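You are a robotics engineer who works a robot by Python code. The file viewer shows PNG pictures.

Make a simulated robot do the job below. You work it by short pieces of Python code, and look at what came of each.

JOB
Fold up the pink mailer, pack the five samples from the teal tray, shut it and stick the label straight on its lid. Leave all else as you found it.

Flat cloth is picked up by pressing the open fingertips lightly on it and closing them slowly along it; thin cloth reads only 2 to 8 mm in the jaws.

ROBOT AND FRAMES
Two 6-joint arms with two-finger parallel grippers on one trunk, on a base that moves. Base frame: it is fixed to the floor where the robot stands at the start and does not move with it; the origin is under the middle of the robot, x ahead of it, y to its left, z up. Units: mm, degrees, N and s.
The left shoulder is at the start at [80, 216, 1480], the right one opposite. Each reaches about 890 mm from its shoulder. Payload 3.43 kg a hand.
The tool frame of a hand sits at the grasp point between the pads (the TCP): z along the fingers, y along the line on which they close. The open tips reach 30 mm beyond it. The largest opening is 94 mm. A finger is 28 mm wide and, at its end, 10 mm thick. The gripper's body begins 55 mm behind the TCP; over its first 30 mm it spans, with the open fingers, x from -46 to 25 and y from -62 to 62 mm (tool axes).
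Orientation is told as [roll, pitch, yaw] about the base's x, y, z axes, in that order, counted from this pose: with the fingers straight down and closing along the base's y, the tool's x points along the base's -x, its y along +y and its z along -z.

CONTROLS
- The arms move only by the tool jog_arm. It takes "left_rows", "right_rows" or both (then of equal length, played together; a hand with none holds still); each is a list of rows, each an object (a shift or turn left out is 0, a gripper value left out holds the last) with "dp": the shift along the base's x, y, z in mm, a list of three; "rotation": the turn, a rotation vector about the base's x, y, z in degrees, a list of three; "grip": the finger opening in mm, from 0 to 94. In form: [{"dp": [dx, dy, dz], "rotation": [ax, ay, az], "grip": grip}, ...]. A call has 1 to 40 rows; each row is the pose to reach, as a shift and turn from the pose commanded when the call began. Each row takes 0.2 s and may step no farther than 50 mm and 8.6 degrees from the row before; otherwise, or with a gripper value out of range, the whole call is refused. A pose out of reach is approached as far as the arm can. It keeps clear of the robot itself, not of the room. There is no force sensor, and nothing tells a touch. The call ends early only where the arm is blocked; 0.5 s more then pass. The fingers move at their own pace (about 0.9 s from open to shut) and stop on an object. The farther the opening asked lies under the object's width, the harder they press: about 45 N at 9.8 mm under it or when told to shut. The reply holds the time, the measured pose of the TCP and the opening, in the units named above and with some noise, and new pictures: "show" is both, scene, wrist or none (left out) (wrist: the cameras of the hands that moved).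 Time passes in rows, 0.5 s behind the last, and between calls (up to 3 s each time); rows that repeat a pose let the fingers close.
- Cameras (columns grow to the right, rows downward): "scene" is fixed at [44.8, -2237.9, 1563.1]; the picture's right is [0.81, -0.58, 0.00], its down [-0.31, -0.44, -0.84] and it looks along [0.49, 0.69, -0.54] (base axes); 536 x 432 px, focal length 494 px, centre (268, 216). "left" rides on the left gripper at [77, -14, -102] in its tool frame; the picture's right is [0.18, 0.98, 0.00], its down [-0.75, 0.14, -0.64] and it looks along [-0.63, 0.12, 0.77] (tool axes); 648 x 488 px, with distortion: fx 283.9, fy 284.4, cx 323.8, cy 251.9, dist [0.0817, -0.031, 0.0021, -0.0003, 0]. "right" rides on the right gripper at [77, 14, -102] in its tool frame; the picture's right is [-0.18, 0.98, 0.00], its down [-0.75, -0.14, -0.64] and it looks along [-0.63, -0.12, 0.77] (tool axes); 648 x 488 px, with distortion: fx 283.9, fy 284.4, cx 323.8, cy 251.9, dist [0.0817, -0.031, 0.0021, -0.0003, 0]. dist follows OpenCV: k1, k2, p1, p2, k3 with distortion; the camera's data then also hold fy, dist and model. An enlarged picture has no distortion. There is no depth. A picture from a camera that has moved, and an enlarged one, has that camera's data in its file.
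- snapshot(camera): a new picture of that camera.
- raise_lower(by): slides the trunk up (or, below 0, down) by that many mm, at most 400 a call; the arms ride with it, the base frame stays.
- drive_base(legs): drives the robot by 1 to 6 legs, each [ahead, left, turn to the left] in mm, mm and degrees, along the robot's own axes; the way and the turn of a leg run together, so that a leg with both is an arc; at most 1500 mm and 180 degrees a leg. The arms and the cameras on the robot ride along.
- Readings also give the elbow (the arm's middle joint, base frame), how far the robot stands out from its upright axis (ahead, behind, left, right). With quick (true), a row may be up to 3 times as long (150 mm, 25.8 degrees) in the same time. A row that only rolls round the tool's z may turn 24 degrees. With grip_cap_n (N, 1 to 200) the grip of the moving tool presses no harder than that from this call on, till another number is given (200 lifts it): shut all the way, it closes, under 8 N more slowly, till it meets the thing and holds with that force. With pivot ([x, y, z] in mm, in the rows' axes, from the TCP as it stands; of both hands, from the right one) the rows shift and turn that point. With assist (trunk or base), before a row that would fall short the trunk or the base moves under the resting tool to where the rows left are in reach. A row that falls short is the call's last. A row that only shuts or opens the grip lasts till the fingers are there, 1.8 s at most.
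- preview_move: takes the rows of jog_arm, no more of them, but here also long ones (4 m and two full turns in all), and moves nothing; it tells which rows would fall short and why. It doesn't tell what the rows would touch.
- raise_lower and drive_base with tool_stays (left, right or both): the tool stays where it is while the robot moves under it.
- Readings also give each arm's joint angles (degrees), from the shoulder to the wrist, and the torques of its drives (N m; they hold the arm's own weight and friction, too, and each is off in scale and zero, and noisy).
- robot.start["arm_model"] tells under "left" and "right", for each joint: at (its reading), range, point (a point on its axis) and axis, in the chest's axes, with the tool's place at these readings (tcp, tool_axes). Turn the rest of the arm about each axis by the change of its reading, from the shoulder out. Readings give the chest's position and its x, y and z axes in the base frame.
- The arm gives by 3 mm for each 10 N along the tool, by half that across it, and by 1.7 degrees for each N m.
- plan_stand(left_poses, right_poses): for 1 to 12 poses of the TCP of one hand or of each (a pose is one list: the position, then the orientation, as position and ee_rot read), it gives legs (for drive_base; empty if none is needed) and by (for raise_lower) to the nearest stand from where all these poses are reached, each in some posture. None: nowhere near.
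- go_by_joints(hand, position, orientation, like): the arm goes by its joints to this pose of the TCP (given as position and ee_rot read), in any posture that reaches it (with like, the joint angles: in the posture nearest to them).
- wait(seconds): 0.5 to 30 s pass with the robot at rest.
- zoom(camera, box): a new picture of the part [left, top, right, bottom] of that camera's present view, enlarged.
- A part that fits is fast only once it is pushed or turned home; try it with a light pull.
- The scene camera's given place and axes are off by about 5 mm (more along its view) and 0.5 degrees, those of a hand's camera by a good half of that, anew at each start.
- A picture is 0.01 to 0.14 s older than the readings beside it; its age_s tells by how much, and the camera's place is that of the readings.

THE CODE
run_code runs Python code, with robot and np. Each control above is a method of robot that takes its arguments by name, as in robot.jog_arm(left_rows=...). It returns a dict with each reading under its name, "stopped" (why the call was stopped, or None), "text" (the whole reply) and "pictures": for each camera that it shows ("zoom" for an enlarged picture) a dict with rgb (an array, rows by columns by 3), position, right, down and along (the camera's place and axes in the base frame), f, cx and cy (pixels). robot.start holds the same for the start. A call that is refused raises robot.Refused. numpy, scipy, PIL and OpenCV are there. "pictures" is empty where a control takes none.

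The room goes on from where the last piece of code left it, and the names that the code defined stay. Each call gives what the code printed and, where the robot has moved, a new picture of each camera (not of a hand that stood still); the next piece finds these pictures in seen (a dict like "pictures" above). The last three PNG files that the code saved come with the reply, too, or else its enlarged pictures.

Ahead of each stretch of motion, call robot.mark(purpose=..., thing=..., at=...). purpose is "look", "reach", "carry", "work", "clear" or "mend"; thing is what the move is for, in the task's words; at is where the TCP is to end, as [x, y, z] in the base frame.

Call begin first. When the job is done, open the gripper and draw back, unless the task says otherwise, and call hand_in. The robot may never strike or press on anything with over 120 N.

Request:
begin()

```text
The code runs in /workdir/runs/start0.
time_s: 0.0
left_position: [530.0, -50.2, 1011.2]
left_ee_rot: [0.1, 0.0, -0.1]
left_finger_gap: 93.9
left_joint angles: [-30.5, 28.3, 0.0, 75.2, 0.0, -103.5, 30.5]
left_joint torques: [1.77, 13.85, 0.14, 7.36, -0.03, 0.19, -0.17]
left_elbow: [258.8, 112.4, 1180.3]
right_position: [241.8, -702.7, 1011.6]
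right_ee_rot: [0.0, 0.0, 0.0]
right_finger_gap: 93.8
right_joint angles: [71.6, 26.9, 0.0, 77.4, 0.0, -104.4, -71.6]
right_joint torques: [1.08, 15.49, -0.86, 7.62, 0.11, 0.23, 0.03]
right_elbow: [138.9, -404.1, 1173.7]
trunk travel left (down, up): [-811.0, 29.0]
robot x, y, heading: [-2.6, -2.7, 0.1]
stands out: [582.0, 332.0, 311.0, 765.0]
chest position: [1.4, -0.8, 1479.3]
chest axes: [[1.0, 0.0, -0.0002], [0.0, 1.0, 0.0002], [0.0002, -0.0002, 1.0]]
at 0 s; pictures: scene, right, left
```

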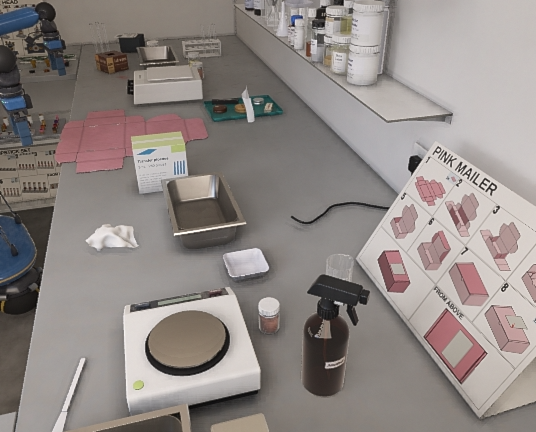

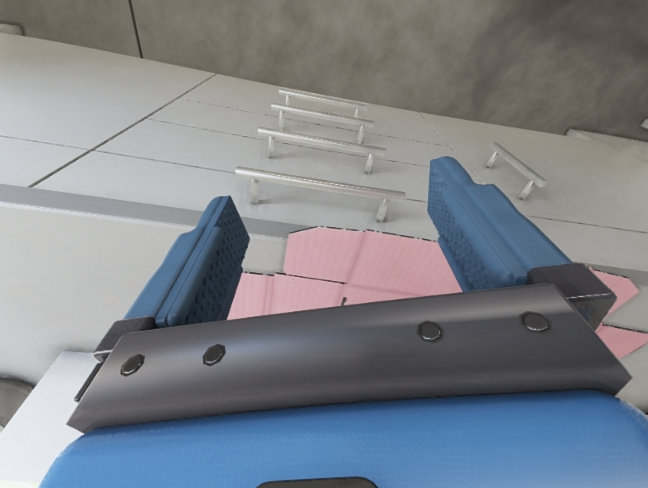

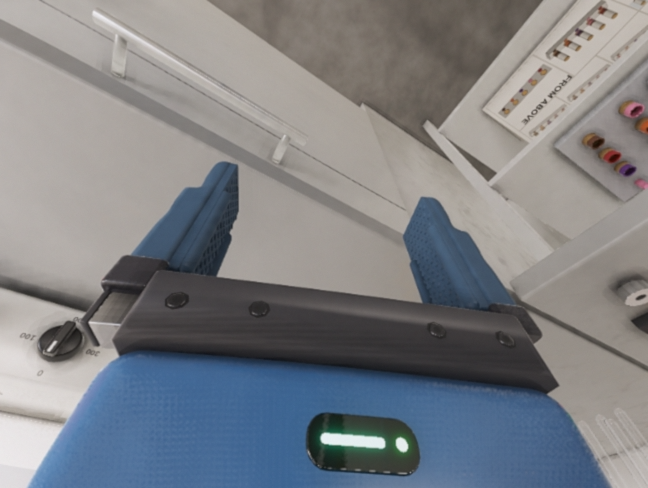

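```python
from PIL import Image
import json
print(robot.start.keys())
print(json.dumps(robot.start['arm_model']))
print(robot.start['text'])
for k,p in robot.start['pictures'].items():
    print(k,{a:b for a,b in p.items() if a!='rgb'})
def z(cam,box,name):
    r=robot.zoom(camera=cam,box=box)
    p=r['pictures']['zoom']
    Image.fromarray(p['rgb']).save(name)
    print(name,p['rgb'].shape,{a:b for a,b in p.items() if a!='rgb'})
    return p
z1=z('scene',[356,130,536,300],'z1.png')
z2=z('scene',[376,260,536,420],'z2.png')
z3=z('scene',[40,70,300,200],'z3.png')
```

```text
dict_keys(['stopped', 'text', 'time_s', 'left_position', 'left_ee_rot', 'left_finger_gap', 'left_joint angles', 'left_joint torques', 'left_elbow', 'right_position', 'right_ee_rot', 'right_finger_gap', 'right_joint angles', 'right_joint torques', 'right_elbow', 'trunk travel left (down, up)', 'robot x, y, heading', 'stands out', 'chest position', 'chest axes', 'pictures', 'arm_model'])
{"left": {"at": [-30.49, 28.32, 0.0, 75.2, 0.0, -103.52, 30.46], "range": [[-107.0, 107.0], [-66.0, 124.0], [0.0, 0.0], [2.0, 147.0], [-164.0, 164.0], [-115.0, 115.0], [-172.0, 172.0]], "point": [[79.7, 215.9, 102.1], [79.7, 215.9, 0.2], [124.2, 189.7, -95.5], [256.0, 112.0, -301.3], [348.6, 57.5, -313.4], [529.5, -49.0, -262.9], [529.5, -49.0, -332.9]], "axis": [[-0.0002, 0.0002, 1.0], [-0.5074, -0.8617, 0.0], [0.0, 0.0, 0.0], [-0.5074, -0.8617, 0.0], [-0.8378, 0.4933, -0.234], [-0.5074, -0.8617, 0.0], [-0.0002, 0.0001, 1.0]], "slides": [false, false, false, false, false, false, false], "tcp": [529.6, -49.0, -467.9], "tool_axes": [[-1.0, 0.0006, -0.0002], [0.0006, 1.0, -0.0001], [0.0002, -0.0001, -1.0]]}, "right": {"at": [71.62, 26.91, 0.0, 77.44, 0.0, -104.35, -71.62], "range": [[-107.0, 107.0], [-66.0, 124.0], [0.0,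 0.0], [2.0, 147.0], [-164.0, 164.0], [-115.0, 115.0], [-172.0, 172.0]], "point": [[79.7, -215.4, 102.1], [79.7, -215.4, 0.3], [95.3, -262.1, -96.7], [141.9, -402.4, -306.1], [175.9, -504.6, -316.8], [241.8, -703.1, -263.2], [241.8, -703.1, -333.2]], "axis": [[0.0002, -0.0002, -1.0], [-0.949, -0.3154, -0.0001], [0.0, 0.0, 0.0], [-0.949, -0.3154, -0.0001], [0.3055, -0.9193, 0.2481], [-0.949, -0.3154, -0.0001], [0.0001, -0.0002, -1.0]], "slides": [false, false, false, false, false, false, false], "tcp": [241.9, -703.1, -468.2], "tool_axes": [[-1.0, 0.0, -0.0001], [0.0, 1.0, -0.0002], [0.0001, -0.0002, -1.0]]}}
time_s: 0.0
left_position: [530.0, -50.2, 1011.2]
left_ee_rot: [0.1, 0.0, -0.1]
left_finger_gap: 93.9
left_joint angles: [-30.5, 28.3, 0.0, 75.2, 0.0, -103.5, 30.5]
left_joint torques: [1.77, 13.85, 0.14, 7.36, -0.03, 0.19, -0.17]
left_elbow: [258.8, 112.4, 1180.3]
right_position: [241.8, -702.7, 1011.6]
right_ee_rot: [0.0, 0.0, 0.0]
right_finger_gap: 93.8
right_joint angles: [71.6, 26.9, 0.0, 77.4, 0.0, -104.4, -71.6]
right_joint torques: [1.08, 15.49, -0.86, 7.62, 0.11, 0.23, 0.03]
right_elbow: [138.9, -404.1, 1173.7]
trunk travel left (down, up): [-811.0, 29.0]
robot x, y, heading: [-2.6, -2.7, 0.1]
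stands out: [582.0, 332.0, 311.0, 765.0]
chest position: [1.4, -0.8, 1479.3]
chest axes: [[1.0, 0.0, -0.0002], [0.0, 1.0, 0.0002], [0.0002, -0.0002, 1.0]]
scene {'position': array([   44.8, -2237.9,  1563.1]), 'right': array([ 0.814 , -0.5809,  0.    ]), 'down': array([-0.3109, -0.4356, -0.8447]), 'along': array([ 0.4907,  0.6876, -0.5352]), 'f': 493.6, 'cx': 268.0, 'cy': 216.0, 'age_s': 0.054}
right {'position': array([ 164.2, -688.8, 1111.4]), 'right': array([ 1.843e-01,  9.829e-01, -2.000e-04]), 'down': array([ 0.7536, -0.1412,  0.642 ]), 'along': array([ 0.6309, -0.1184, -0.7668]), 'f': 283.9, 'cx': 323.8, 'cy': 251.9, 'fy': 284.4, 'dist': array([ 0.0817, -0.031 ,  0.0021, -0.0003,  0.    ]), 'model': 'radial', 'age_s': 0.027}
left {'position': array([ 454.5,  -63.3, 1112.1]), 'right': array([-1.838e-01,  9.830e-01, -4.000e-04]), 'down': array([0.7543, 0.1413, 0.6411]), 'along': array([ 0.6303,  0.1174, -0.7675]), 'f': 283.9, 'cx': 323.8, 'cy': 251.9, 'fy': 284.4, 'dist': array([ 0.0817, -0.031 ,  0.0021, -0.0003,  0.    ]), 'model': 'radial', 'age_s': 0.043}
z1.png (432, 536, 3) {'position': array([   44.8, -2237.9,  1563.1]), 'right': array([ 0.814 , -0.5809,  0.    ]), 'down': array([-0.3109, -0.4356, -0.8447]), 'along': array([ 0.4907,  0.6876, -0.5352]), 'f': 1254.3, 'cx': -145.0, 'cy': 218.5, 'age_s': 0.054}
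z2.png (432, 536, 3) {'position': array([   44.8, -2237.9,  1563.1]), 'right': array([ 0.814 , -0.5809,  0.    ]), 'down': array([-0.3109, -0.4356, -0.8447]), 'along': array([ 0.4907,  0.6876, -0.5352]), 'f': 1332.7, 'cx': -187.6, 'cy': -118.8, 'age_s': 0.054}
z3.png (432, 536, 3) {'position': array([   44.8, -2237.9,  1563.1]), 'right': array([ 0.814 , -0.5809,  0.    ]), 'down': array([-0.3109, -0.4356, -0.8447]), 'along': array([ 0.4907,  0.6876, -0.5352]), 'f': 1017.5, 'cx': 470.0, 'cy': 383.0, 'age_s': 0.054}
at 0 s; pictures: z1.png, z2.png, z3.png
```

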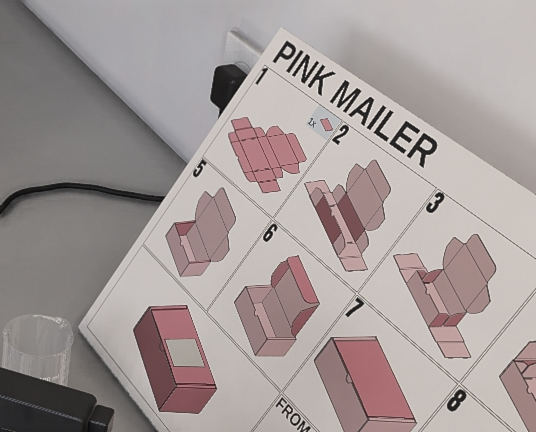

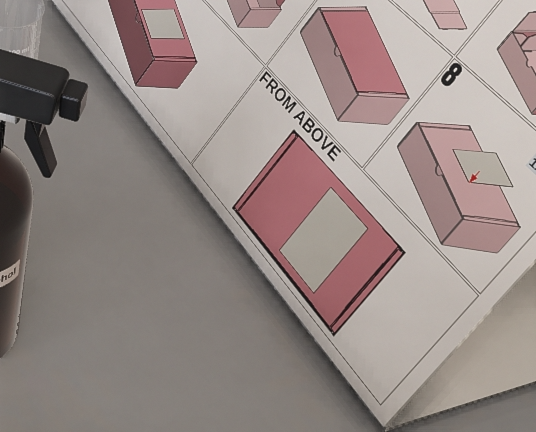

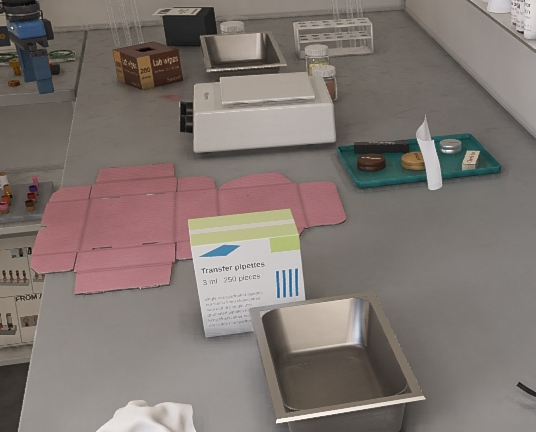

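```python
z1=z('scene',[405,160,495,232],'z1.png')
z2=z('scene',[380,195,470,280],'z2.png')
z3=z('scene',[456,205,536,300],'z3.png')
```

```text
z1.png (432, 536, 3) {'position': array([   44.8, -2237.9,  1563.1]), 'right': array([ 0.814 , -0.5809,  0.    ]), 'down': array([-0.3109, -0.4356, -0.8447]), 'along': array([ 0.4907,  0.6876, -0.5352]), 'f': 2939.6, 'cx': -815.9, 'cy': 335.1, 'age_s': 0.054}
z2.png (432, 536, 3) {'position': array([   44.8, -2237.9,  1563.1]), 'right': array([ 0.814 , -0.5809,  0.    ]), 'down': array([-0.3109, -0.4356, -0.8447]), 'along': array([ 0.4907,  0.6876, -0.5352]), 'f': 2508.6, 'cx': -529.9, 'cy': 106.7, 'age_s': 0.054}
z3.png (432, 536, 3) {'position': array([   44.8, -2237.9,  1563.1]), 'right': array([ 0.814 , -0.5809,  0.    ]), 'down': array([-0.3109, -0.4356, -0.8447]), 'along': array([ 0.4907,  0.6876, -0.5352]), 'f': 2244.5, 'cx': -682.7, 'cy': 50.0, 'age_s': 0.054}
at 0 s; pictures: z1.png, z2.png, z3.png
```

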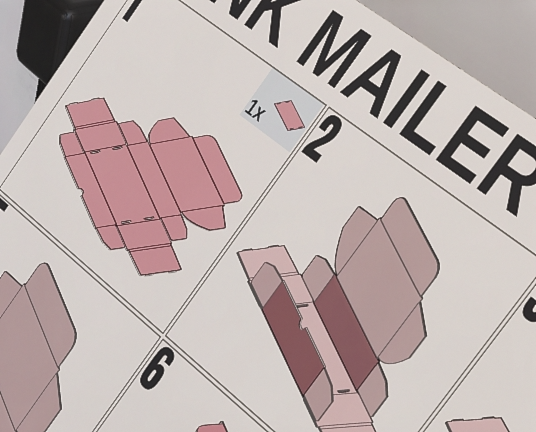

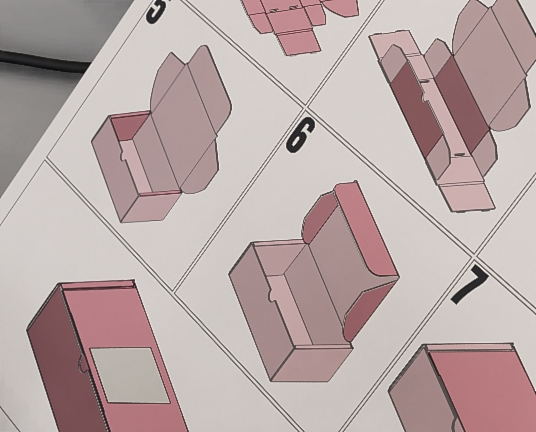

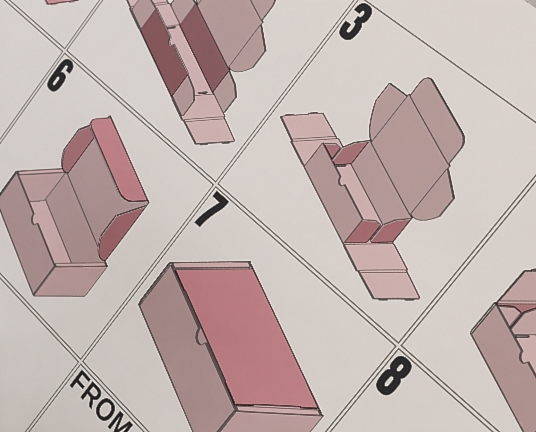

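```python
za=z('scene',[50,100,140,180],'z1.png')
zb=z('scene',[120,95,215,172],'z2.png')
zc=z('scene',[198,70,290,144],'z3.png')
```

```text
z1.png (432, 536, 3) {'position': array([   44.8, -2237.9,  1563.1]), 'right': array([ 0.814 , -0.5809,  0.    ]), 'down': array([-0.3109, -0.4356, -0.8447]), 'along': array([ 0.4907,  0.6876, -0.5352]), 'f': 2665.4, 'cx': 1202.2, 'cy': 626.4, 'age_s': 0.054}
z2.png (432, 536, 3) {'position': array([   44.8, -2237.9,  1563.1]), 'right': array([ 0.814 , -0.5809,  0.    ]), 'down': array([-0.3109, -0.4356, -0.8447]), 'along': array([ 0.4907,  0.6876, -0.5352]), 'f': 2769.2, 'cx': 831.8, 'cy': 678.9, 'age_s': 0.054}
z3.png (432, 536, 3) {'position': array([   44.8, -2237.9,  1563.1]), 'right': array([ 0.814 , -0.5809,  0.    ]), 'down': array([-0.3109, -0.4356, -0.8447]), 'along': array([ 0.4907,  0.6876, -0.5352]), 'f': 2875.7, 'cx': 407.8, 'cy': 851.0, 'age_s': 0.054}
at 0 s; pictures: z1.png, z2.png, z3.png
```

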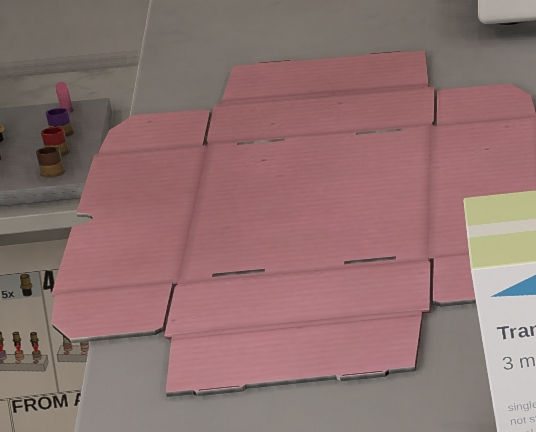

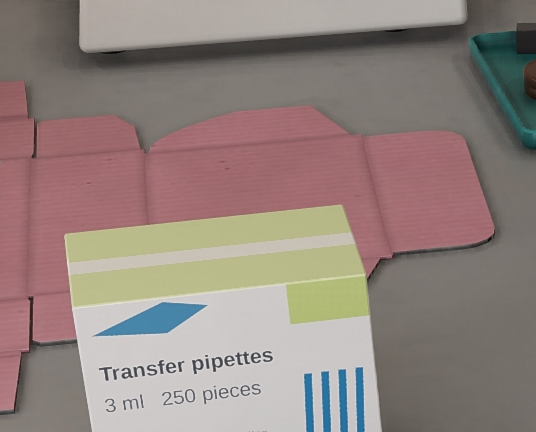

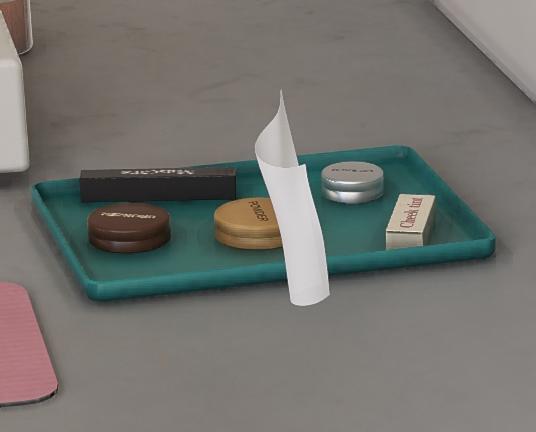

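```python
zd=z('scene',[226,80,276,128],'z1.png')
ze=z('right',[220,200,470,330],'z2.png')
zf=z('right',[500,220,648,380],'z3.png')
```

```text
z1.png (432, 536, 3) {'position': array([   44.8, -2237.9,  1563.1]), 'right': array([ 0.814 , -0.5809,  0.    ]), 'down': array([-0.3109, -0.4356, -0.8447]), 'along': array([ 0.4907,  0.6876, -0.5352]), 'f': 4442.3, 'cx': 421.0, 'cy': 1224.0, 'age_s': 0.054}
z2.png (488, 648, 3) {'position': array([ 164.2, -688.8, 1111.4]), 'right': array([ 1.843e-01,  9.829e-01, -2.000e-04]), 'down': array([ 0.7536, -0.1412,  0.642 ]), 'along': array([ 0.6309, -0.1184, -0.7668]), 'f': 747.2, 'cx': 270.2, 'cy': 210.0, 'age_s': 0.027}
z3.png (488, 648, 3) {'position': array([ 164.2, -688.8, 1111.4]), 'right': array([ 1.843e-01,  9.829e-01, -2.000e-04]), 'down': array([ 0.7536, -0.1412,  0.642 ]), 'along': array([ 0.6309, -0.1184, -0.7668]), 'f': 897.3, 'cx': -377.6, 'cy': 98.6, 'age_s': 0.027}
at 0 s; pictures: z1.png, z2.png, z3.png
```

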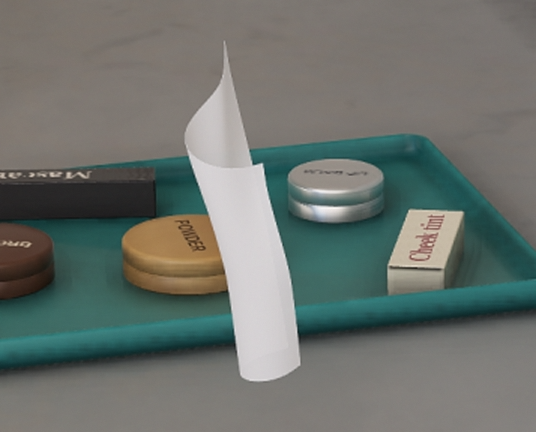

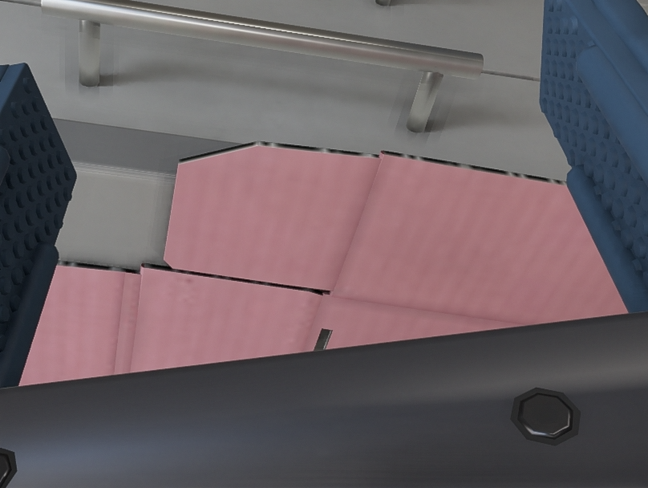

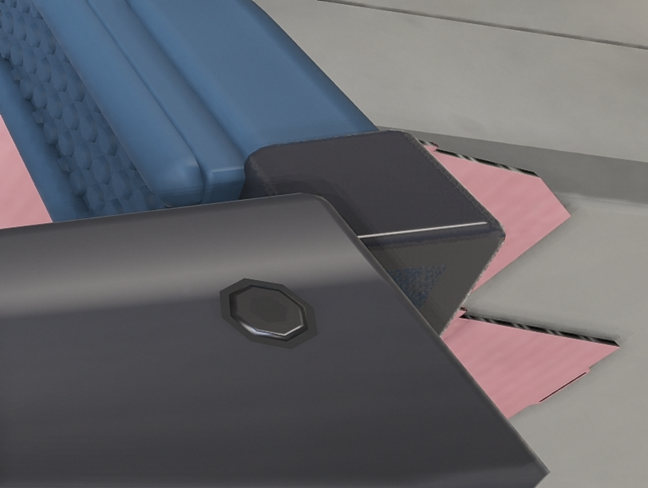

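```python
import cv2
np.set_printoptions(precision=1,suppress=True,linewidth=150)
def ray(p,u,v):
    f=p['f']; fy=p.get('fy',f)
    if 'dist' in p and p['dist'] is not None:
        K=np.array([[f,0,p['cx']],[0,fy,p['cy']],[0,0,1]])
        x,y=cv2.undistortPoints(np.array([[[u,v]]],float),K,np.array(p['dist'],float))[0,0]
    else:
        x=(u-p['cx'])/f; y=(v-p['cy'])/fy
    d=x*np.array(p['right'])+y*np.array(p['down'])+np.array(p['along'])
    return np.array(p['position'],float),d/np.linalg.norm(d)
def onz(p,u,v,zz):
    o,d=ray(p,u,v); return o+d*(zz-o[2])/d[2]
def tri(*obs):
    A=np.zeros((3,3));b=np.zeros(3);R=[]
    for p,u,v in obs:
        o,d=ray(p,u,v);M=np.eye(3)-np.outer(d,d);A+=M;b+=M@o;R.append((o,M))
    X=np.linalg.solve(A,b)
    return X,[round(float(np.linalg.norm(M@(X-o))),1) for o,M in R]
def proj(p,X):
    X=np.atleast_2d(np.array(X,float))-np.array(p['position'])
    c=np.stack([X@np.array(p['right']),X@np.array(p['down']),X@np.array(p['along'])],1)
    f=p['f']; fy=p.get('fy',f)
    if 'dist' in p and p['dist'] is not None:
        K=np.array([[f,0,p['cx']],[0,fy,p['cy']],[0,0,1]])
        uv,_=cv2.projectPoints(c,np.zeros(3),np.zeros(3),K,np.array(p['dist'],float))
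        return uv[:,0,:]
    return np.stack([c[:,0]/c[:,2]*f+p['cx'],c[:,1]/c[:,2]*fy+p['cy']],1)
for a,b in [((328,293),(175,285)),((382,153),(54,292)),((258,143),(54,325)),((179,161),(76,339)),((165,261),(158,332)),((142,265),(166,337)),((326,329),(213,273))]:
    print(tri((ze,*a),(za,*b)))
print(tri((zf,619,344),(za,233,66)))
print(tri((zf,571,214),(za,129,116)))
```

```text
(array([ 390.3, -707.6,  890.5]), [3.8, 3.8])
(array([ 326.9, -678.2,  889.1]), [0.9, 0.9])
(array([ 314.7, -721.8,  888.3]), [1.0, 1.0])
(array([ 318. , -751.7,  889.4]), [0.3, 0.3])
(array([ 360.8, -769.7,  891.3]), [2.4, 2.4])
(array([ 362. , -779.5,  891.2]), [1.9, 1.9])
(array([ 411.6, -711.2,  892.9]), [2.7, 2.7])
(array([ 542.4, -349.4,  888.7]), [7.4, 7.4])
(array([ 453.3, -404.8,  888.6]), [7.0, 7.0])
at 0 s; pictures: none, as the robot has not moved
```

```python
def ortho(p,zz,x0,x1,y0,y1,s=1.0,org=None,ang=0):
    # image: rows go from x1 (top) to x0, columns from y1 (left) to y0
    xs=np.arange(x1,x0,-1/s); ys=np.arange(y1,y0,-1/s)
    X,Y=np.meshgrid(xs,ys,indexing='ij')
    c,sn=np.cos(np.radians(ang)),np.sin(np.radians(ang))
    o=np.zeros(2) if org is None else np.array(org)[:2]
    P=np.stack([o[0]+c*X.ravel()-sn*Y.ravel(),o[1]+sn*X.ravel()+c*Y.ravel(),np.full(X.size,zz)],1)
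    D=P-np.array(p['position'])
    cx=D@np.array(p['right']);cy=D@np.array(p['down']);cz=D@np.array(p['along'])
    x=cx/cz;y=cy/cz
    bad=(cz<1)|(x*x+y*y>2.6)
    if p.get('dist') is not None:
        k1,k2,p1,p2,k3=p['dist'];r2=x*x+y*y;g=1+k1*r2+k2*r2*r2+k3*r2**3
        x,y=x*g+2*p1*x*y+p2*(r2+2*x*x),y*g+p1*(r2+2*y*y)+2*p2*x*y
    u=x*p['f']+p['cx'];v=y*p.get('fy',p['f'])+p['cy']
    u[bad]=-10
    return cv2.remap(p['rgb'],u.reshape(X.shape).astype(np.float32),v.reshape(X.shape).astype(np.float32),cv2.INTER_CUBIC)
def grid(im,x0,x1,y0,y1,s,step=50):
    im=im.copy()
    for x in range(int(np.ceil(x0/step))*step,int(x1)+1,step):
        r=int(round((x1-x)*s)); cv2.line(im,(0,r),(12,r),(255,255,0),1); cv2.putText(im,str(x),(14,r+4),0,0.38,(255,255,0),1)
        for y in range(int(np.ceil(y0/step))*step,int(y1)+1,step):
            c=int(round((y1-y)*s)); cv2.drawMarker(im,(c,r),(0,255,255),cv2.MARKER_CROSS,5,1)
    for y in range(int(np.ceil(y0/step))*step,int(y1)+1,step):
        c=int(round((y1-y)*s)); cv2.putText(im,str(y),(c-14,12),0,0.38,(255,255,0),1)
    return im
def zq(cam,box): return robot.zoom(camera=cam,box=box)['pictures']['zoom']
def mosaic(ps,*a,**k):
    out=None
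    for p in ps:
        im=ortho(p,*a,**k)
        q=dict(p);q['rgb']=np.full_like(p['rgb'],255)
        m=ortho(q,*a,**k).min(2)>250
        if out is None: out=im
        else: out[m]=im[m]
    return out
S0=robot.start['pictures']['scene']
ps=[S0]+[zq('scene',[u,v,u+100,v+80]) for u in (30,120,210) for v in (40,110,180)]
B=(200,1300,-1200,100)
im=mosaic(ps,889,*B,s=0.8)
Image.fromarray(grid(im,*B,0.8,100)).save('o.png')
```

```text
at 0 s; pictures: o.png
```

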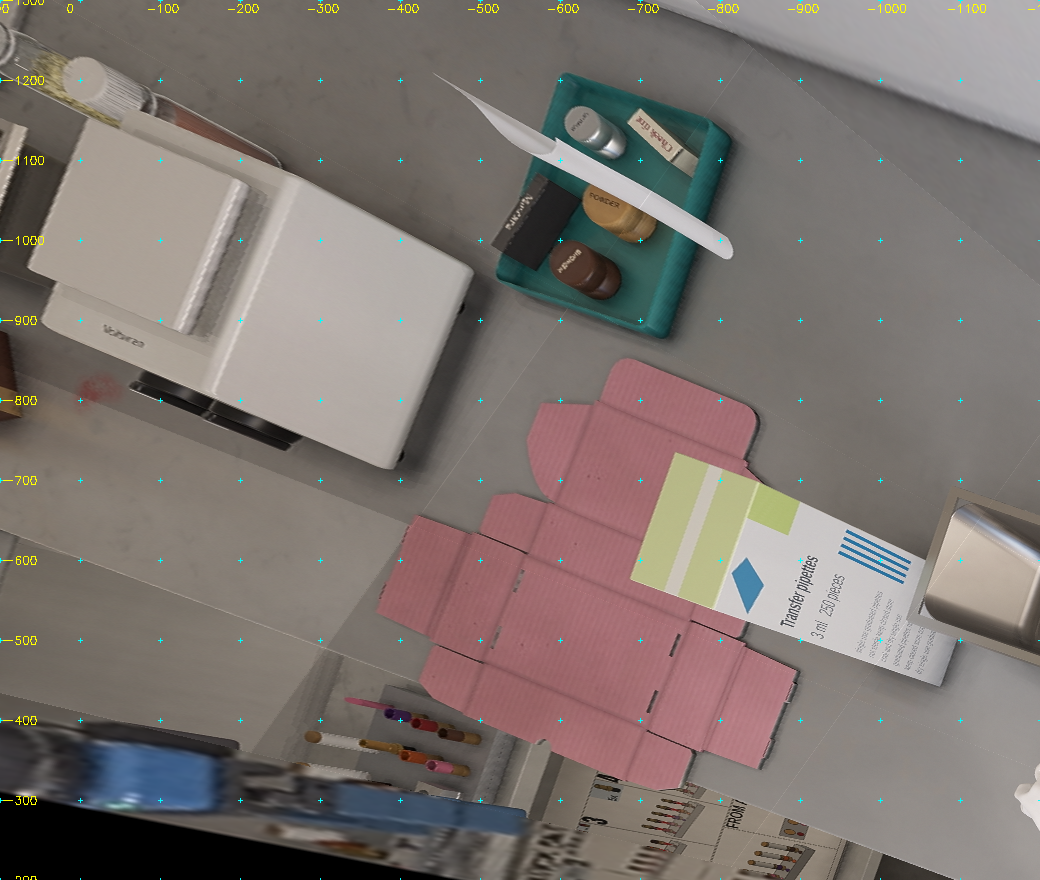

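```python
pts={'FR':(175,285),'FL':(207,144),'BL':(435,126),'BR':(431,259)}
C={k:onz(za,*v,889) for k,v in pts.items()}
print(C)
org=np.mean(list(C.values()),0)
d=(C['FL']-C['FR'])+(C['BL']-C['BR']); ang=np.degrees(np.arctan2(d[1],d[0]))-90
d2=(C['BR']-C['FR'])+(C['BL']-C['FL']); print(org,ang,np.degrees(np.arctan2(d2[1],d2[0])),np.linalg.norm(d)/2,np.linalg.norm(d2)/2)
B=(-200,700,-450,350)
im=mosaic(ps+[za,zb,zc],889,*B,s=1.3,org=org,ang=ang)
Image.fromarray(grid(im,*B,1.3,50)).save('o.png')
for nm,uv in {'balm':(352,172),'cheek':(412,212),'powder':(253,213),'bronzer':(130,216),'mascara':(158,173)}.items():
    P=onz(zc,*uv,908); print(nm,P)
    for ori in ([0,0,-21],[0,-30,-21],[0,-45,-21]):
        try:
            r=robot.plan_stand(right_poses=[list(P)+ori]); print(ori,r.get('legs'),r.get('by'),r['text'][:200])
        except Exception as e: print(e)
```

```text
{'FR': array([ 387.1, -710.9,  889. ]), 'FL': array([ 473.3, -504.1,  889. ]), 'BL': array([ 608.2, -561.5,  889. ]), 'BR': array([ 524.6, -763.8,  889. ])}
[ 498.3 -635.1  889. ] -22.550005069453874 -22.055243345351883 221.4934194170325 146.92435186121688
balm [1114.6 -673.6  908. ]
[0, 0, -21] None None legs: None
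by: None
[0, -30, -21] None None legs: None
by: None
[0, -45, -21] None None legs: None
by: None
cheek [1102.3 -760.8  908. ]
[0, 0, -21] None None legs: None
by: None
[0, -30, -21] None None legs: None
by: None
[0, -45, -21] None None legs: None
by: None
powder [1016.5 -701.8  908. ]
[0, 0, -21] None None legs: None
by: None
[0, -30, -21] [[225.0, -150.0, 0.0], [0.0, 0.0, 30.0]] -400.0 legs: [[225.0, -150.0, 0.0], [0.0, 0.0, 30.0]]
by: -400.0
[0, -45, -21] [[225.0, -150.0, 0.0], [0.0, 0.0, 30.0]] -400.0 legs: [[225.0, -150.0, 0.0], [0.0, 0.0, 30.0]]
by: -400.0
bronzer [ 948.  -659.9  908. ]
[0, 0, -21] None None legs: None
by: None
[0, -30, -21] [[225.0, -150.0, 0.0], [0.0, 0.0, 30.0]] -400.0 legs: [[225.0, -150.0, 0.0], [0.0, 0.0, 30.0]]
by: -400.0
[0, -45, -21] [[225.0, -150.0, 0.0], [0.0, 0.0, 15.0]] -300.0 legs: [[225.0, -150.0, 0.0], [0.0, 0.0, 15.0]]
by: -300.0
mascara [1006.4 -598.9  908. ]
[0, 0, -21] None None legs: None
by: None
[0, -30, -21] [[225.0, -150.0, 0.0], [0.0, 0.0, 30.0]] -400.0 legs: [[225.0, -150.0, 0.0], [0.0, 0.0, 30.0]]
by: -400.0
[0, -45, -21] [[225.0, -150.0, 0.0], [0.0, 0.0, 30.0]] -300.0 legs: [[225.0, -150.0, 0.0], [0.0, 0.0, 30.0]]
by: -300.0
at 0 s; pictures: scene, o.png
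```

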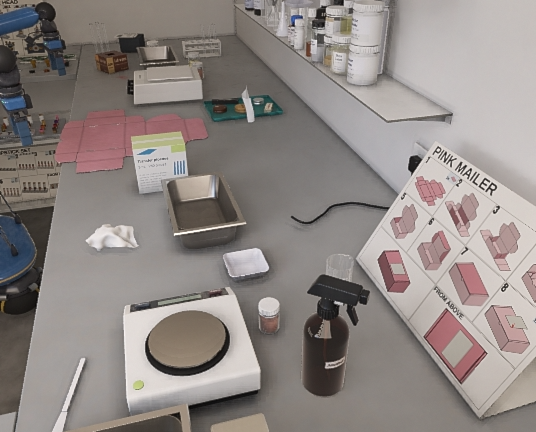

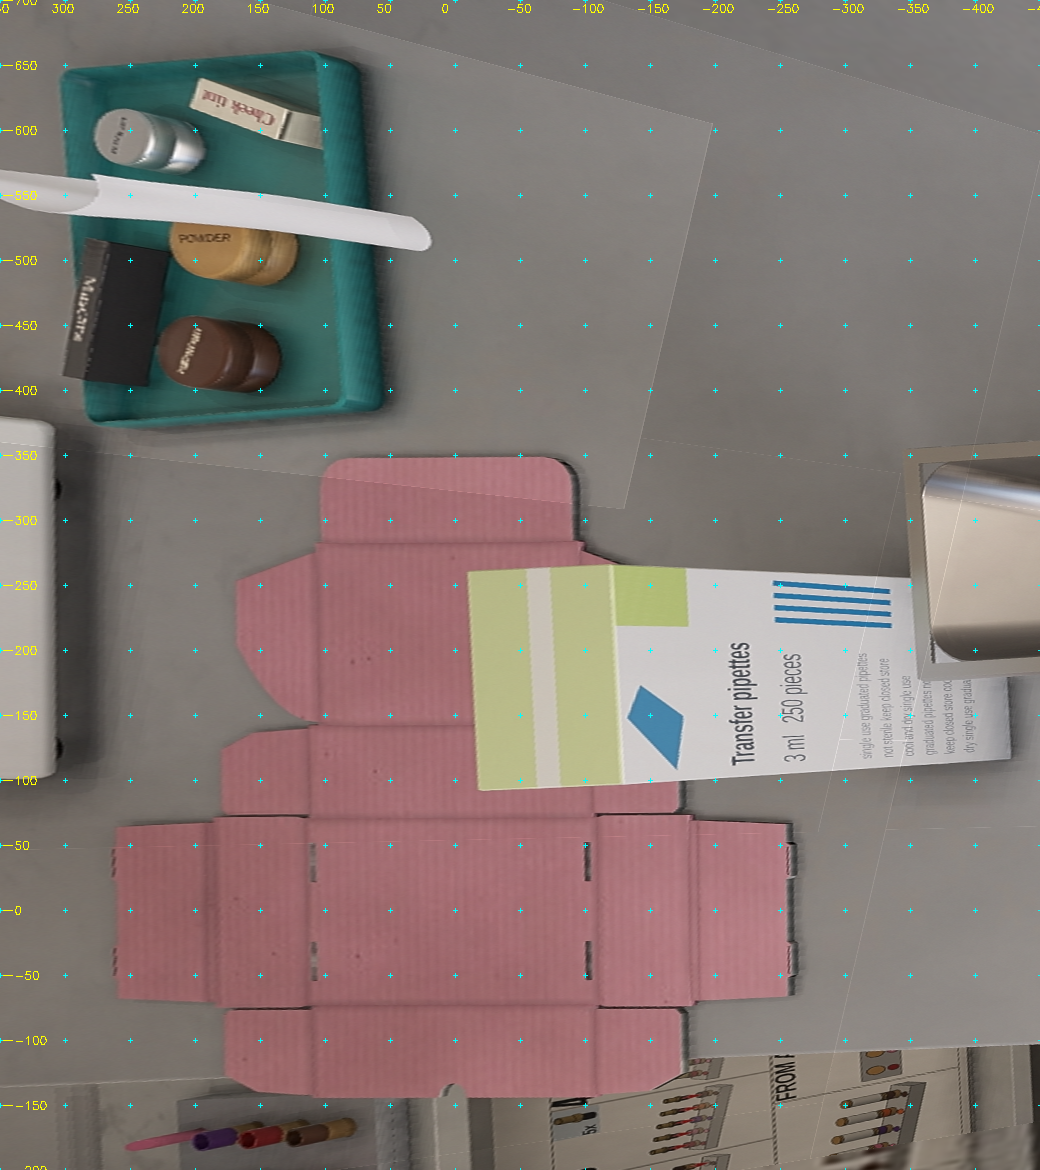

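```python
z1=z('scene',[0,190,170,330],'z1.png')
z2=z('scene',[0,0,190,150],'z2.png')
z3=z('scene',[120,120,260,230],'z3.png')
```

```text
z1.png (432, 536, 3) {'position': array([   44.8, -2237.9,  1563.1]), 'right': array([ 0.8, -0.6,  0. ]), 'down': array([-0.3, -0.4, -0.8]), 'along': array([ 0.5,  0.7, -0.5]), 'f': 1523.1, 'cx': 827.0, 'cy': 80.2, 'age_s': 0.054}
z2.png (432, 536, 3) {'position': array([   44.8, -2237.9,  1563.1]), 'right': array([ 0.8, -0.6,  0. ]), 'down': array([-0.3, -0.4, -0.8]), 'along': array([ 0.5,  0.7, -0.5]), 'f': 1392.4, 'cx': 756.0, 'cy': 609.3, 'age_s': 0.054}
z3.png (432, 536, 3) {'position': array([   44.8, -2237.9,  1563.1]), 'right': array([ 0.8, -0.6,  0. ]), 'down': array([-0.3, -0.4, -0.8]), 'along': array([ 0.5,  0.7, -0.5]), 'f': 1889.7, 'cx': 566.6, 'cy': 373.0, 'age_s': 0.054}
at 0 s; pictures: z1.png, z2.png, z3.png
```

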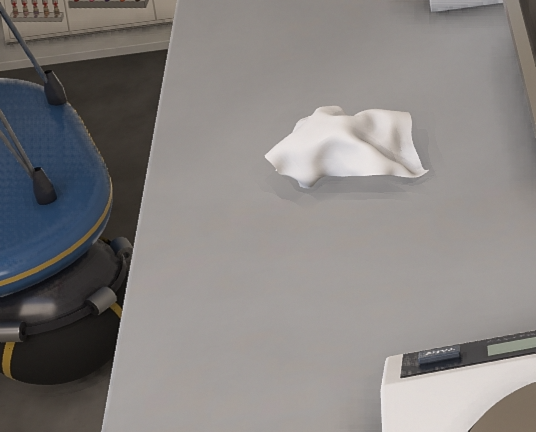

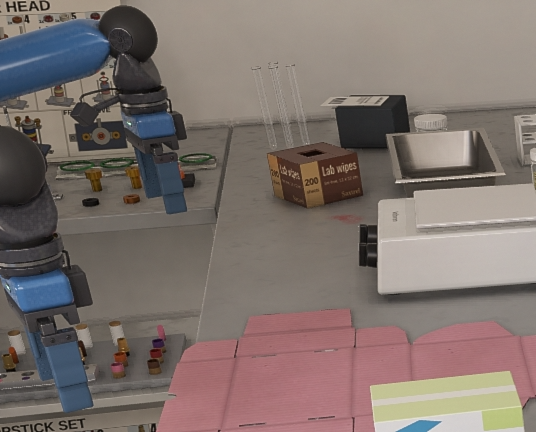

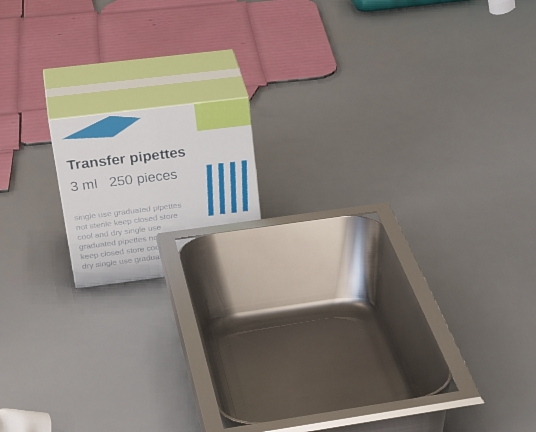

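```python
zl=z('scene',[105,20,160,64],'z1.png')
z2=z('scene',[70,10,180,100],'z2.png')
z3=z('scene',[0,40,110,200],'z3.png')
for nm,uv in {'disp_bl':(337,148),'disp_br':(410,145),'wipes':(308,206)}.items(): pass
```

```text
z1.png (432, 536, 3) {'position': array([   44.8, -2237.9,  1563.1]), 'right': array([ 0.8, -0.6,  0. ]), 'down': array([-0.3, -0.4, -0.8]), 'along': array([ 0.5,  0.7, -0.5]), 'f': 4810.2, 'cx': 1588.5, 'cy': 1911.7, 'age_s': 0.054}
z2.png (432, 536, 3) {'position': array([   44.8, -2237.9,  1563.1]), 'right': array([ 0.8, -0.6,  0. ]), 'down': array([-0.3, -0.4, -0.8]), 'along': array([ 0.5,  0.7, -0.5]), 'f': 2369.2, 'cx': 954.4, 'cy': 988.8, 'age_s': 0.054}
z3.png (432, 536, 3) {'position': array([   44.8, -2237.9,  1563.1]), 'right': array([ 0.8, -0.6,  0. ]), 'down': array([-0.3, -0.4, -0.8]), 'along': array([ 0.5,  0.7, -0.5]), 'f': 1332.7, 'cx': 723.6, 'cy': 475.2, 'age_s': 0.054}
at 0 s; pictures: z1.png, z2.png, z3.png
```

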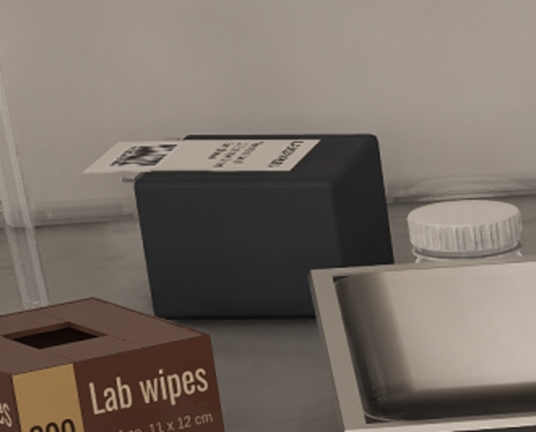

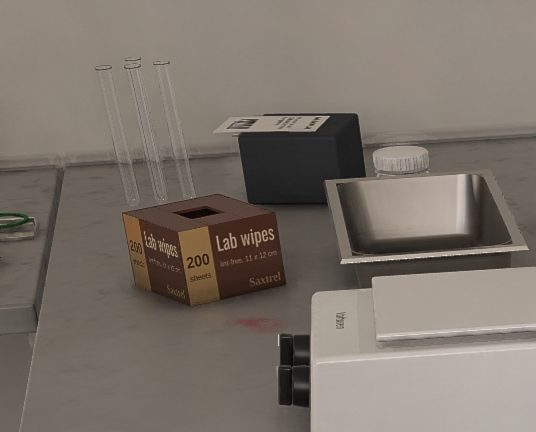

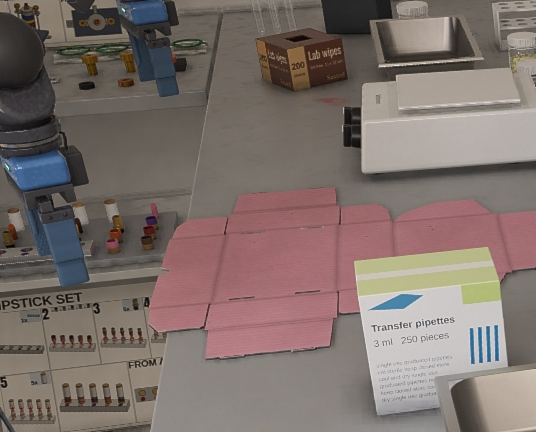

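```python
np.set_printoptions(precision=2,suppress=True,linewidth=150)
from scipy.spatial.transform import Rotation as Rot
def Rz(a): return Rot.from_euler('z',a,degrees=True).as_matrix()
e1=onz(S0,20,428,887); e2=onz(z3,222,12,887); e3=onz(z3,155,425,887)
print(e1,e2,e3); bang=np.degrees(np.arctan2(*(e2-e1)[[1,0]]))-90; print('bench ang',bang)
def tob(P): return Rz(-ang)@(np.array(P)-org*[1,1,0])
for nm,(p,u,v) in {'edge1':(S0,20,428),'edge2':(z3,222,12),'edge3':(z3,155,425),'disp_bl':(zl,153,318),'wipes':(z2,190,306),'wipes2':(z2,286,285),'wipes3':(z2,133,283),'tube':(z2,134,205),'tube2':(z2,190,200),'endwall':(z2,200,156),'hotplate':(z3,362,172),'pip':(z3,375,415)}.items():
    P=onz(p,u,v,887); print(nm,P,tob(P))
print('robot',tob([0,0,0]))
print(onz(zl,83,172,970),onz(zl,306,166,970),onz(zl,320,140,970),onz(zl,120,142,970))
```

```text
[    5.79 -1641.32   887.  ] [862.98 721.68 887.  ] [ 253.14 -959.45  887.  ]
bench ang -19.938424849803
edge1 [    5.79 -1641.32   887.  ] [  -68.97 -1118.16   887.  ]
edge2 [862.98 721.68 887.  ] [-183.5 1392.9  887. ]
edge3 [ 253.14 -959.45  887.  ] [-102.02 -393.57  887.  ]
disp_bl [973.64 423.95 887.  ] [  32.87 1160.37  887.  ]
wipes [780.95  80.73 887.  ] [-13.46 769.49 887.  ]
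wipes2 [885.34  95.   887.  ] [ 77.47 822.7  887.  ]
wipes3 [762.74 191.19 887.  ] [-72.64 864.52 887.  ]
tube [868.77 492.58 887.  ] [ -90.3  1183.54  887.  ]
tube2 [927.52 477.64 887.  ] [ -30.31 1192.27  887.  ]
endwall [1011.77  672.42  887.  ] [ -27.2  1404.47  887.  ]
hotplate [ 716.06 -376.65  887.  ] [102.01 322.2  887.  ]
pip [  441.75 -1069.15   887.  ] [ 114.23 -422.55  887.  ]
robot [-703.75  395.45    0.  ]
[944.34 413.78 970.  ] [1047.38  357.55  970.  ] [1078.52  412.19  970.  ] [987.12 471.4  970.  ]
at 0 s; pictures: none, as the robot has not moved
```

```python
from scipy.optimize import least_squares
from scipy.spatial.transform import Slerp
AM=robot.start['arm_model']
R0=np.diag([-1.,1,-1])
def rv(axis,deg):
    a=np.array(axis,float); return Rot.from_rotvec(a/np.linalg.norm(a)*np.radians(deg)).as_matrix()
def Rx(a): return rv([1,0,0],a)
def Ry(a): return rv([0,1,0],a)
def T(R=np.eye(3),p=(0,0,0)):
    M=np.eye(4);M[:3,:3]=R;M[:3,3]=p;return M
def rpy2R(r): return Rot.from_euler('xyz',r,degrees=True).as_matrix()@R0
def R2rpy(R): return Rot.from_matrix(R@R0).as_euler('xyz',degrees=True)
def about(axis,deg,pt):
    R=rv(axis,deg);pt=np.array(pt,float);return T(R,pt-R@pt)
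def inv(M): return np.linalg.inv(M)
def ap(M,P):
    P=np.array(P,float); return P@M[:3,:3].T+M[:3,3]
JI=[0,1,3,4,5,6]
def _rod(a,t):
    K=np.array([[0,-a[2],a[1]],[a[2],0,-a[0]],[-a[1],a[0],0]]);return np.eye(3)+np.sin(t)*K+(1-np.cos(t))*K@K
_AX={h:[np.array(AM[h]['axis'][j])/np.linalg.norm(AM[h]['axis'][j]) for j in JI] for h in AM}
_PT={h:[np.array(AM[h]['point'][j]) for j in JI] for h in AM}
_AT={h:np.array(AM[h]['at'])[JI] for h in AM}
LIM=np.array(AM['left']['range'])[JI]
def fk(h,q,full=False):
    M=np.eye(4);P=[];A=[]
    for a,p,d in zip(_AX[h],_PT[h],np.radians(q-_AT[h])):
        P.append(M[:3,:3]@p+M[:3,3]);A.append(M[:3,:3]@a)
        R=_rod(a,d);M=M@T(R,p-R@p)
    M=M@T(Rot.from_matrix(np.array(AM[h]['tool_axes']).T).as_matrix(),AM[h]['tcp'])
    return (M,P,A) if full else M
def ik(h,M,q0,it=60):
    q=np.array(q0,float)
    for i in range(it):
        F,P,A=fk(h,q,True)
        e=np.r_[M[:3,3]-F[:3,3],200*Rot.from_matrix(M[:3,:3]@F[:3,:3].T).as_rotvec()]
        if np.linalg.norm(e)<0.05: break
        J=np.array([np.r_[np.cross(a,F[:3,3]-p),200*a] for p,a in zip(P,A)]).T
        dq=np.degrees(J.T@np.linalg.solve(J@J.T+25*np.eye(6),e))
        dq*=min(1,15/np.abs(dq).max()); q=q+dq
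        q[2]=max(q[2],2)
    return q,np.linalg.norm(e)
def margin(q): return float(np.minimum(q-LIM[:,0],LIM[:,1]-q).min())
def toolR(zdir,xhint):
    zz=np.array(zdir,float);zz/=np.linalg.norm(zz);x=np.array(xhint,float);x=x-zz*(x@zz);x/=np.linalg.norm(x)
    return np.stack([x,np.cross(zz,x),zz],1)
def tip(p,R): return T(R,np.array(p,float)-30*R[:,2])   # pose from the point between the fingertips
def interp(A,B,n):
    s=Slerp([0,1],Rot.from_matrix([A[:3,:3],B[:3,:3]]))
    return [T(s(t).as_matrix(),A[:3,3]*(1-t)+B[:3,3]*t) for t in np.arange(1,n+1)/n]
def dist(A,B): return np.linalg.norm(A[:3,3]-B[:3,3]),np.degrees(Rot.from_matrix(B[:3,:3]@A[:3,:3].T).magnitude())
def seg(A,B,mm=45,deg=8):
    d,a=dist(A,B); return interp(A,B,max(1,int(np.ceil(max(d/mm,a/deg)-1e-6))))
def track(h,poses,chest,q0,show=True,every=1):
    q=np.array(q0,float);out=[]
    for i,M in enumerate(poses):
        q,e=ik(h,inv(chest)@M,q);out.append((q.copy(),e))
        if show and (i%every==0 or i==len(poses)-1): print(i,np.round(q),'err%.1f'%e,'m%.0f'%margin(q))
    return out
WB=T(Rz(ang),[org[0],org[1],887])   # blank frame: u away, v left, w up from bench
def chestB(du,v,zz,yaw=0): return T(Rz(yaw),[du,v,zz-887])
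# test: left hand pinches front wall and folds it
for du,zz,ya in [(-520,1480,30),(-520,1400,30),(-520,1480,40)]:
  for xs in (1,-1):
    Rg=toolR(Rz(-ya)@[1,0,0],[0,xs,0])
    G=tip([-130,20,1.3],Rg)
    P0=T(R0,[du+530,-50,124])
    path=seg(P0,G)+[about([0,1,0],a,[-73.5,0,2])@G for a in range(10,131,10)]
    o=track('left',path,chestB(du,0,zz),_AT['left'],False)
    print(du,zz,ya,xs); 
    for k in (-14,-9,-5,-3,-2,-1): print('  ',np.round(o[k][0]),round(o[k][1],1),round(margin(o[k][0])))
    print('   min margin on the way',min(margin(a) for a,e in o[:-13]))
```

```text
-520 1480 30 1
   [ -36.  -19.   68. -171.  -42.   83.] 0.0 -7
   [ -21.  -22.  111. -158.   44.   91.] 0.0 6
   [ -12.    3.   99. -151.   94.  106.] 0.0 13
   [ -10.   17.   77. -146.  106.  111.] 0.0 9
   [  -9.   25.   62. -144.  108.  112.] 0.0 7
   [  -8.   36.   39. -143.  107.  110.] 0.0 8
   min margin on the way -6.577425587355265
-520 1480 30 -1
   [-36. -19.  68. 190. -42. -97.] 0.0 -26
   [-21. -22. 111. 202.  44. -89.] 0.0 -38
   [-12.   3.  99. 209.  94. -74.] 0.0 -45
   [-10.  17.  77. 214. 106. -69.] 0.0 -50
   [ -9.  25.  62. 216. 108. -68.] 0.0 -52
   [ -8.  36.  39. 217. 107. -70.] 0.0 -53
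   min margin on the way -25.51619541844056
-520 1400 30 1
   [ -36.  -28.   91. -166.  -27.   78.] 0.0 -2
   [ -21.  -22.  126. -162.   58.   97.] 0.0 2
   [ -12.    6.  110. -149.  107.  113.] 0.0 8
   [ -10.   18.   90. -142.  117.  120.] 0.0 -2
   [  -9.   24.   77. -140.  120.  122.] 0.0 -5
   [  -8.   31.   62. -138.  121.  122.] 0.0 -6
   min margin on the way -2.137807856184253
-520 1400 30 -1
   [ -36.  -28.   91.  194.  -27. -103.] 0.0 -30
   [-21. -22. 126. 198.  58. -83.] 0.0 -34
   [-12.   6. 110. 211. 107. -67.] 0.0 -47
   [-10.  18.  90. 218. 117. -60.] 0.0 -54
   [ -9.  24.  77. 220. 120. -58.] 0.0 -56
   [ -8.  31.  61. 222. 121. -57.] 0.0 -58
   min margin on the way -30.036400298147242
-520 1480 40 1
   [ -19.  -18.   67. -210.  -45.  113.] 0.0 -46
   [ -12.  -21.  107. -316.  -49.  248.] 0.0 -152
   [  -7.    2.   96. -320.  -92.  280.] 0.0 -156
   [  -6.   15.   76. -317. -102.  289.] 0.0 -153
   [  -5.   23.   62. -316. -105.  291.] 0.0 -152
   [  -5.   32.   42. -315. -105.  290.] 0.0 -151
   min margin on the way -46.46749451833645
-520 1480 40 -1
   [-19. -18.  67. 150. -45. -68.] 0.0 14
   [-12. -21. 107.  44. -49.  68.] 0.0 40
   [ -7.   2.  96.  40. -92. 100.] 0.0 23
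   [  -6.   15.   76.   43. -102.  109.] 0.0 13
   [  -5.   23.   62.   44. -105.  111.] 0.0 10
   [  -5.   32.   42.   45. -105.  110.] 0.0 10
   min margin on the way 14.395480489597418
at 0 s; pictures: none, as the robot has not moved
```

```python
res=[]
for du in (-520,-560,-600):
 for zz in (1500,1400):
  for ya in (35,45):
   for vv in (-20,30):
    Rg=toolR(Rz(-ya)@[1,0,0],[0,-1,0])
    G=tip([-133,vv,1.3],Rg)
    P0=T(R0,[du+530,-50,124+zz-1480])
    path=seg(P0,G)+[T(p=[-80*min(1,a/90),0,0])@about([0,1,0],a,[-73.5,0,2])@G for a in range(5,126,5)]
    o=track('left',path,chestB(du,0,zz),_AT['left'],False)
    Q=np.array([a for a,e in o]);E=max(e for a,e in o)
    print(du,zz,ya,vv,'grasp',np.round(Q[-26]),'end',np.round(Q[-1]),'m%.0f'%min(map(margin,Q)),'maxstep%.0f'%np.abs(np.diff(Q[-26:],axis=0)).max(),'e%.0f'%E)
```

```text
-520 1500 35 -20 grasp [-41. -13.  58. 189. -45. -96.] end [-13.  15.  70. 224. 106. -61.] m-60 maxstep55 e0
-520 1500 35 30 grasp [-24. -17.  61. 165. -47. -80.] end [  -7.   13.   72.   42. -110.  114.] m-1 maxstep34 e0
-520 1500 45 -20 grasp [-26. -12.  58. 154. -48. -72.] end [ -10.   12.   70.   51. -102.  116.] m10 maxstep22 e0
-520 1500 45 30 grasp [ -8. -14.  59. 133. -56. -59.] end [  -3.   11.   72.   49. -107.  112.] m8 maxstep13 e0
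-520 1400 35 -20 grasp [ -41.  -25.   90.  195.  -26. -103.] end [ -13.   14.   89.  409. -118. -227.] m-245 maxstep64 e0
-520 1400 35 30 grasp [-24. -29.  92. 157. -29. -69.] end [  -7.   13.   91.   48. -123.  129.] m-8 maxstep40 e0
-520 1400 45 -20 grasp [-26. -24.  90. 141. -31. -55.] end [ -10.   11.   90.   56. -113.  132.] m2 maxstep24 e0
-520 1400 45 30 grasp [ -8. -26.  91. 120. -44. -39.] end [  -3.   10.   91.   56. -118.  128.] m-3 maxstep13 e0
-560 1500 35 -20 grasp [-33.  -9.  54. 177. -44. -88.] end [ -12.   23.   59.   43. -104.  116.] m-14 maxstep67 e0
-560 1500 35 30 grasp [-18. -12.  57. 157. -47. -74.] end [  -6.   21.   61.   41. -108.  112.] m7 maxstep26 e0
-560 1500 45 -20 grasp [-21.  -7.  53. 147. -49. -67.] end [  -9.   20.   59.   51. -100.  113.] m15 maxstep18 e0
-560 1500 45 30 grasp [ -6.  -9.  55. 131. -56. -57.] end [  -2.   19.   61.   49. -105.  110.] m10 maxstep13 e0
-560 1400 35 -20 grasp [-33. -21.  87. 175. -23. -86.] end [ -12.   21.   80.   48. -117.  130.] m-11 maxstep84 e0
-560 1400 35 30 grasp [-18. -24.  89. 144. -29. -58.] end [  -6.   19.   82.   47. -122.  126.] m-7 maxstep27 e0
-560 1400 45 -20 grasp [-21. -19.  86. 131. -33. -46.] end [  -9.   17.   81.   55. -112.  129.] m3 maxstep19 e0
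-560 1400 45 30 grasp [ -6. -21.  87. 116. -44. -35.] end [  -2.   16.   83.   55. -117.  126.] m-2 maxstep13 e0
-600 1500 35 -20 grasp [-27.  -3.  49. 169. -45. -82.] end [ -11.   32.   43.   42. -100.  111.] m-5 maxstep45 e0
-600 1500 35 30 grasp [-15.  -6.  52. 152. -48. -70.] end [  -6.   30.   47.   40. -104.  107.] m10 maxstep24 e0
-600 1500 45 -20 grasp [-17.  -1.  46. 143. -51. -65.] end [ -8.  29.  45.  50. -97. 108.] m17 maxstep17 e0
-600 1500 45 30 grasp [ -5.  -3.  48. 130. -57. -57.] end [  -2.   28.   47.   48. -102.  105.] m13 maxstep13 e0
-600 1400 35 -20 grasp [-27. -16.  84. 160. -23. -72.] end [ -11.   28.   69.   46. -115.  126.] m-0 maxstep56 e0
-600 1400 35 30 grasp [-15. -18.  86. 136. -30. -50.] end [  -6.   26.   71.   45. -120.  122.] m-5 maxstep24 e0
-600 1400 45 -20 grasp [-17. -14.  82. 125. -34. -41.] end [  -8.   24.   71.   54. -111.  126.] m4 maxstep18 e0
-600 1400 45 30 grasp [ -5. -15.  83. 114. -45. -32.] end [  -2.   23.   72.   53. -115.  123.] m-0 maxstep13 e0
at 0 s; pictures: none, as the robot has not moved
```

```python
def leg_to(cur,tgt):
    th=np.radians(tgt[2]-cur[2]); d=(Rz(-cur[2])@[tgt[0]-cur[0],tgt[1]-cur[1],0])[:2]
    V=np.eye(2) if abs(th)<1e-4 else np.array([[np.sin(th),-(1-np.cos(th))],[1-np.cos(th),np.sin(th)]])/th
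    a=np.linalg.solve(V,d); return [float(a[0]),float(a[1]),float(np.degrees(th))]
tg=ap(WB,[-545,0,0]); L=leg_to([0,0,0],[tg[0],tg[1],-20]); print(tg,L)
robot.mark(purpose='reach',thing='pink mailer',at=[float(x) for x in ap(WB,[-15,-30,124])])
r=robot.drive_base(legs=[L]); print(r['text'])
```

```text
[  -5.04 -426.1   887.  ] [69.37730532218382, -422.6399915245741, -20.0]
time_s: 3.2
left_position: [481.1, -647.3, 1010.5]
left_ee_rot: [-0.1, 0.0, -19.6]
left_finger_gap: 93.9
left_joint angles: [-30.5, 28.4, 0.0, 75.1, 0.0, -103.5, 30.5]
left_joint torques: [2.29, 13.73, 0.58, 7.99, -0.03, 0.25, -0.33]
left_elbow: [275.5, -403.0, 1178.9]
right_position: [-9.6, -1166.4, 1011.6]
right_ee_rot: [-0.1, 0.0, -19.5]
right_finger_gap: 93.8
right_joint angles: [71.6, 26.9, 0.0, 77.4, 0.0, -104.4, -71.6]
right_joint torques: [1.03, 15.1, -0.83, 7.8, 0.05, 0.26, 0.02]
right_elbow: [-3.8, -850.9, 1173.5]
trunk travel left (down, up): [-811.0, 29.0]
robot x, y, heading: [-1.9, -423.1, -19.4]
stands out: [582.0, 386.0, 355.0, 764.0]
chest position: [-2.1, -423.0, 1480.0]
chest axes: [[0.9424, -0.3345, -0.0002], [0.3345, 0.9424, -0.0013], [0.0006, 0.0011, 1.0]]
at 3 s; pictures: scene, right, left
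```

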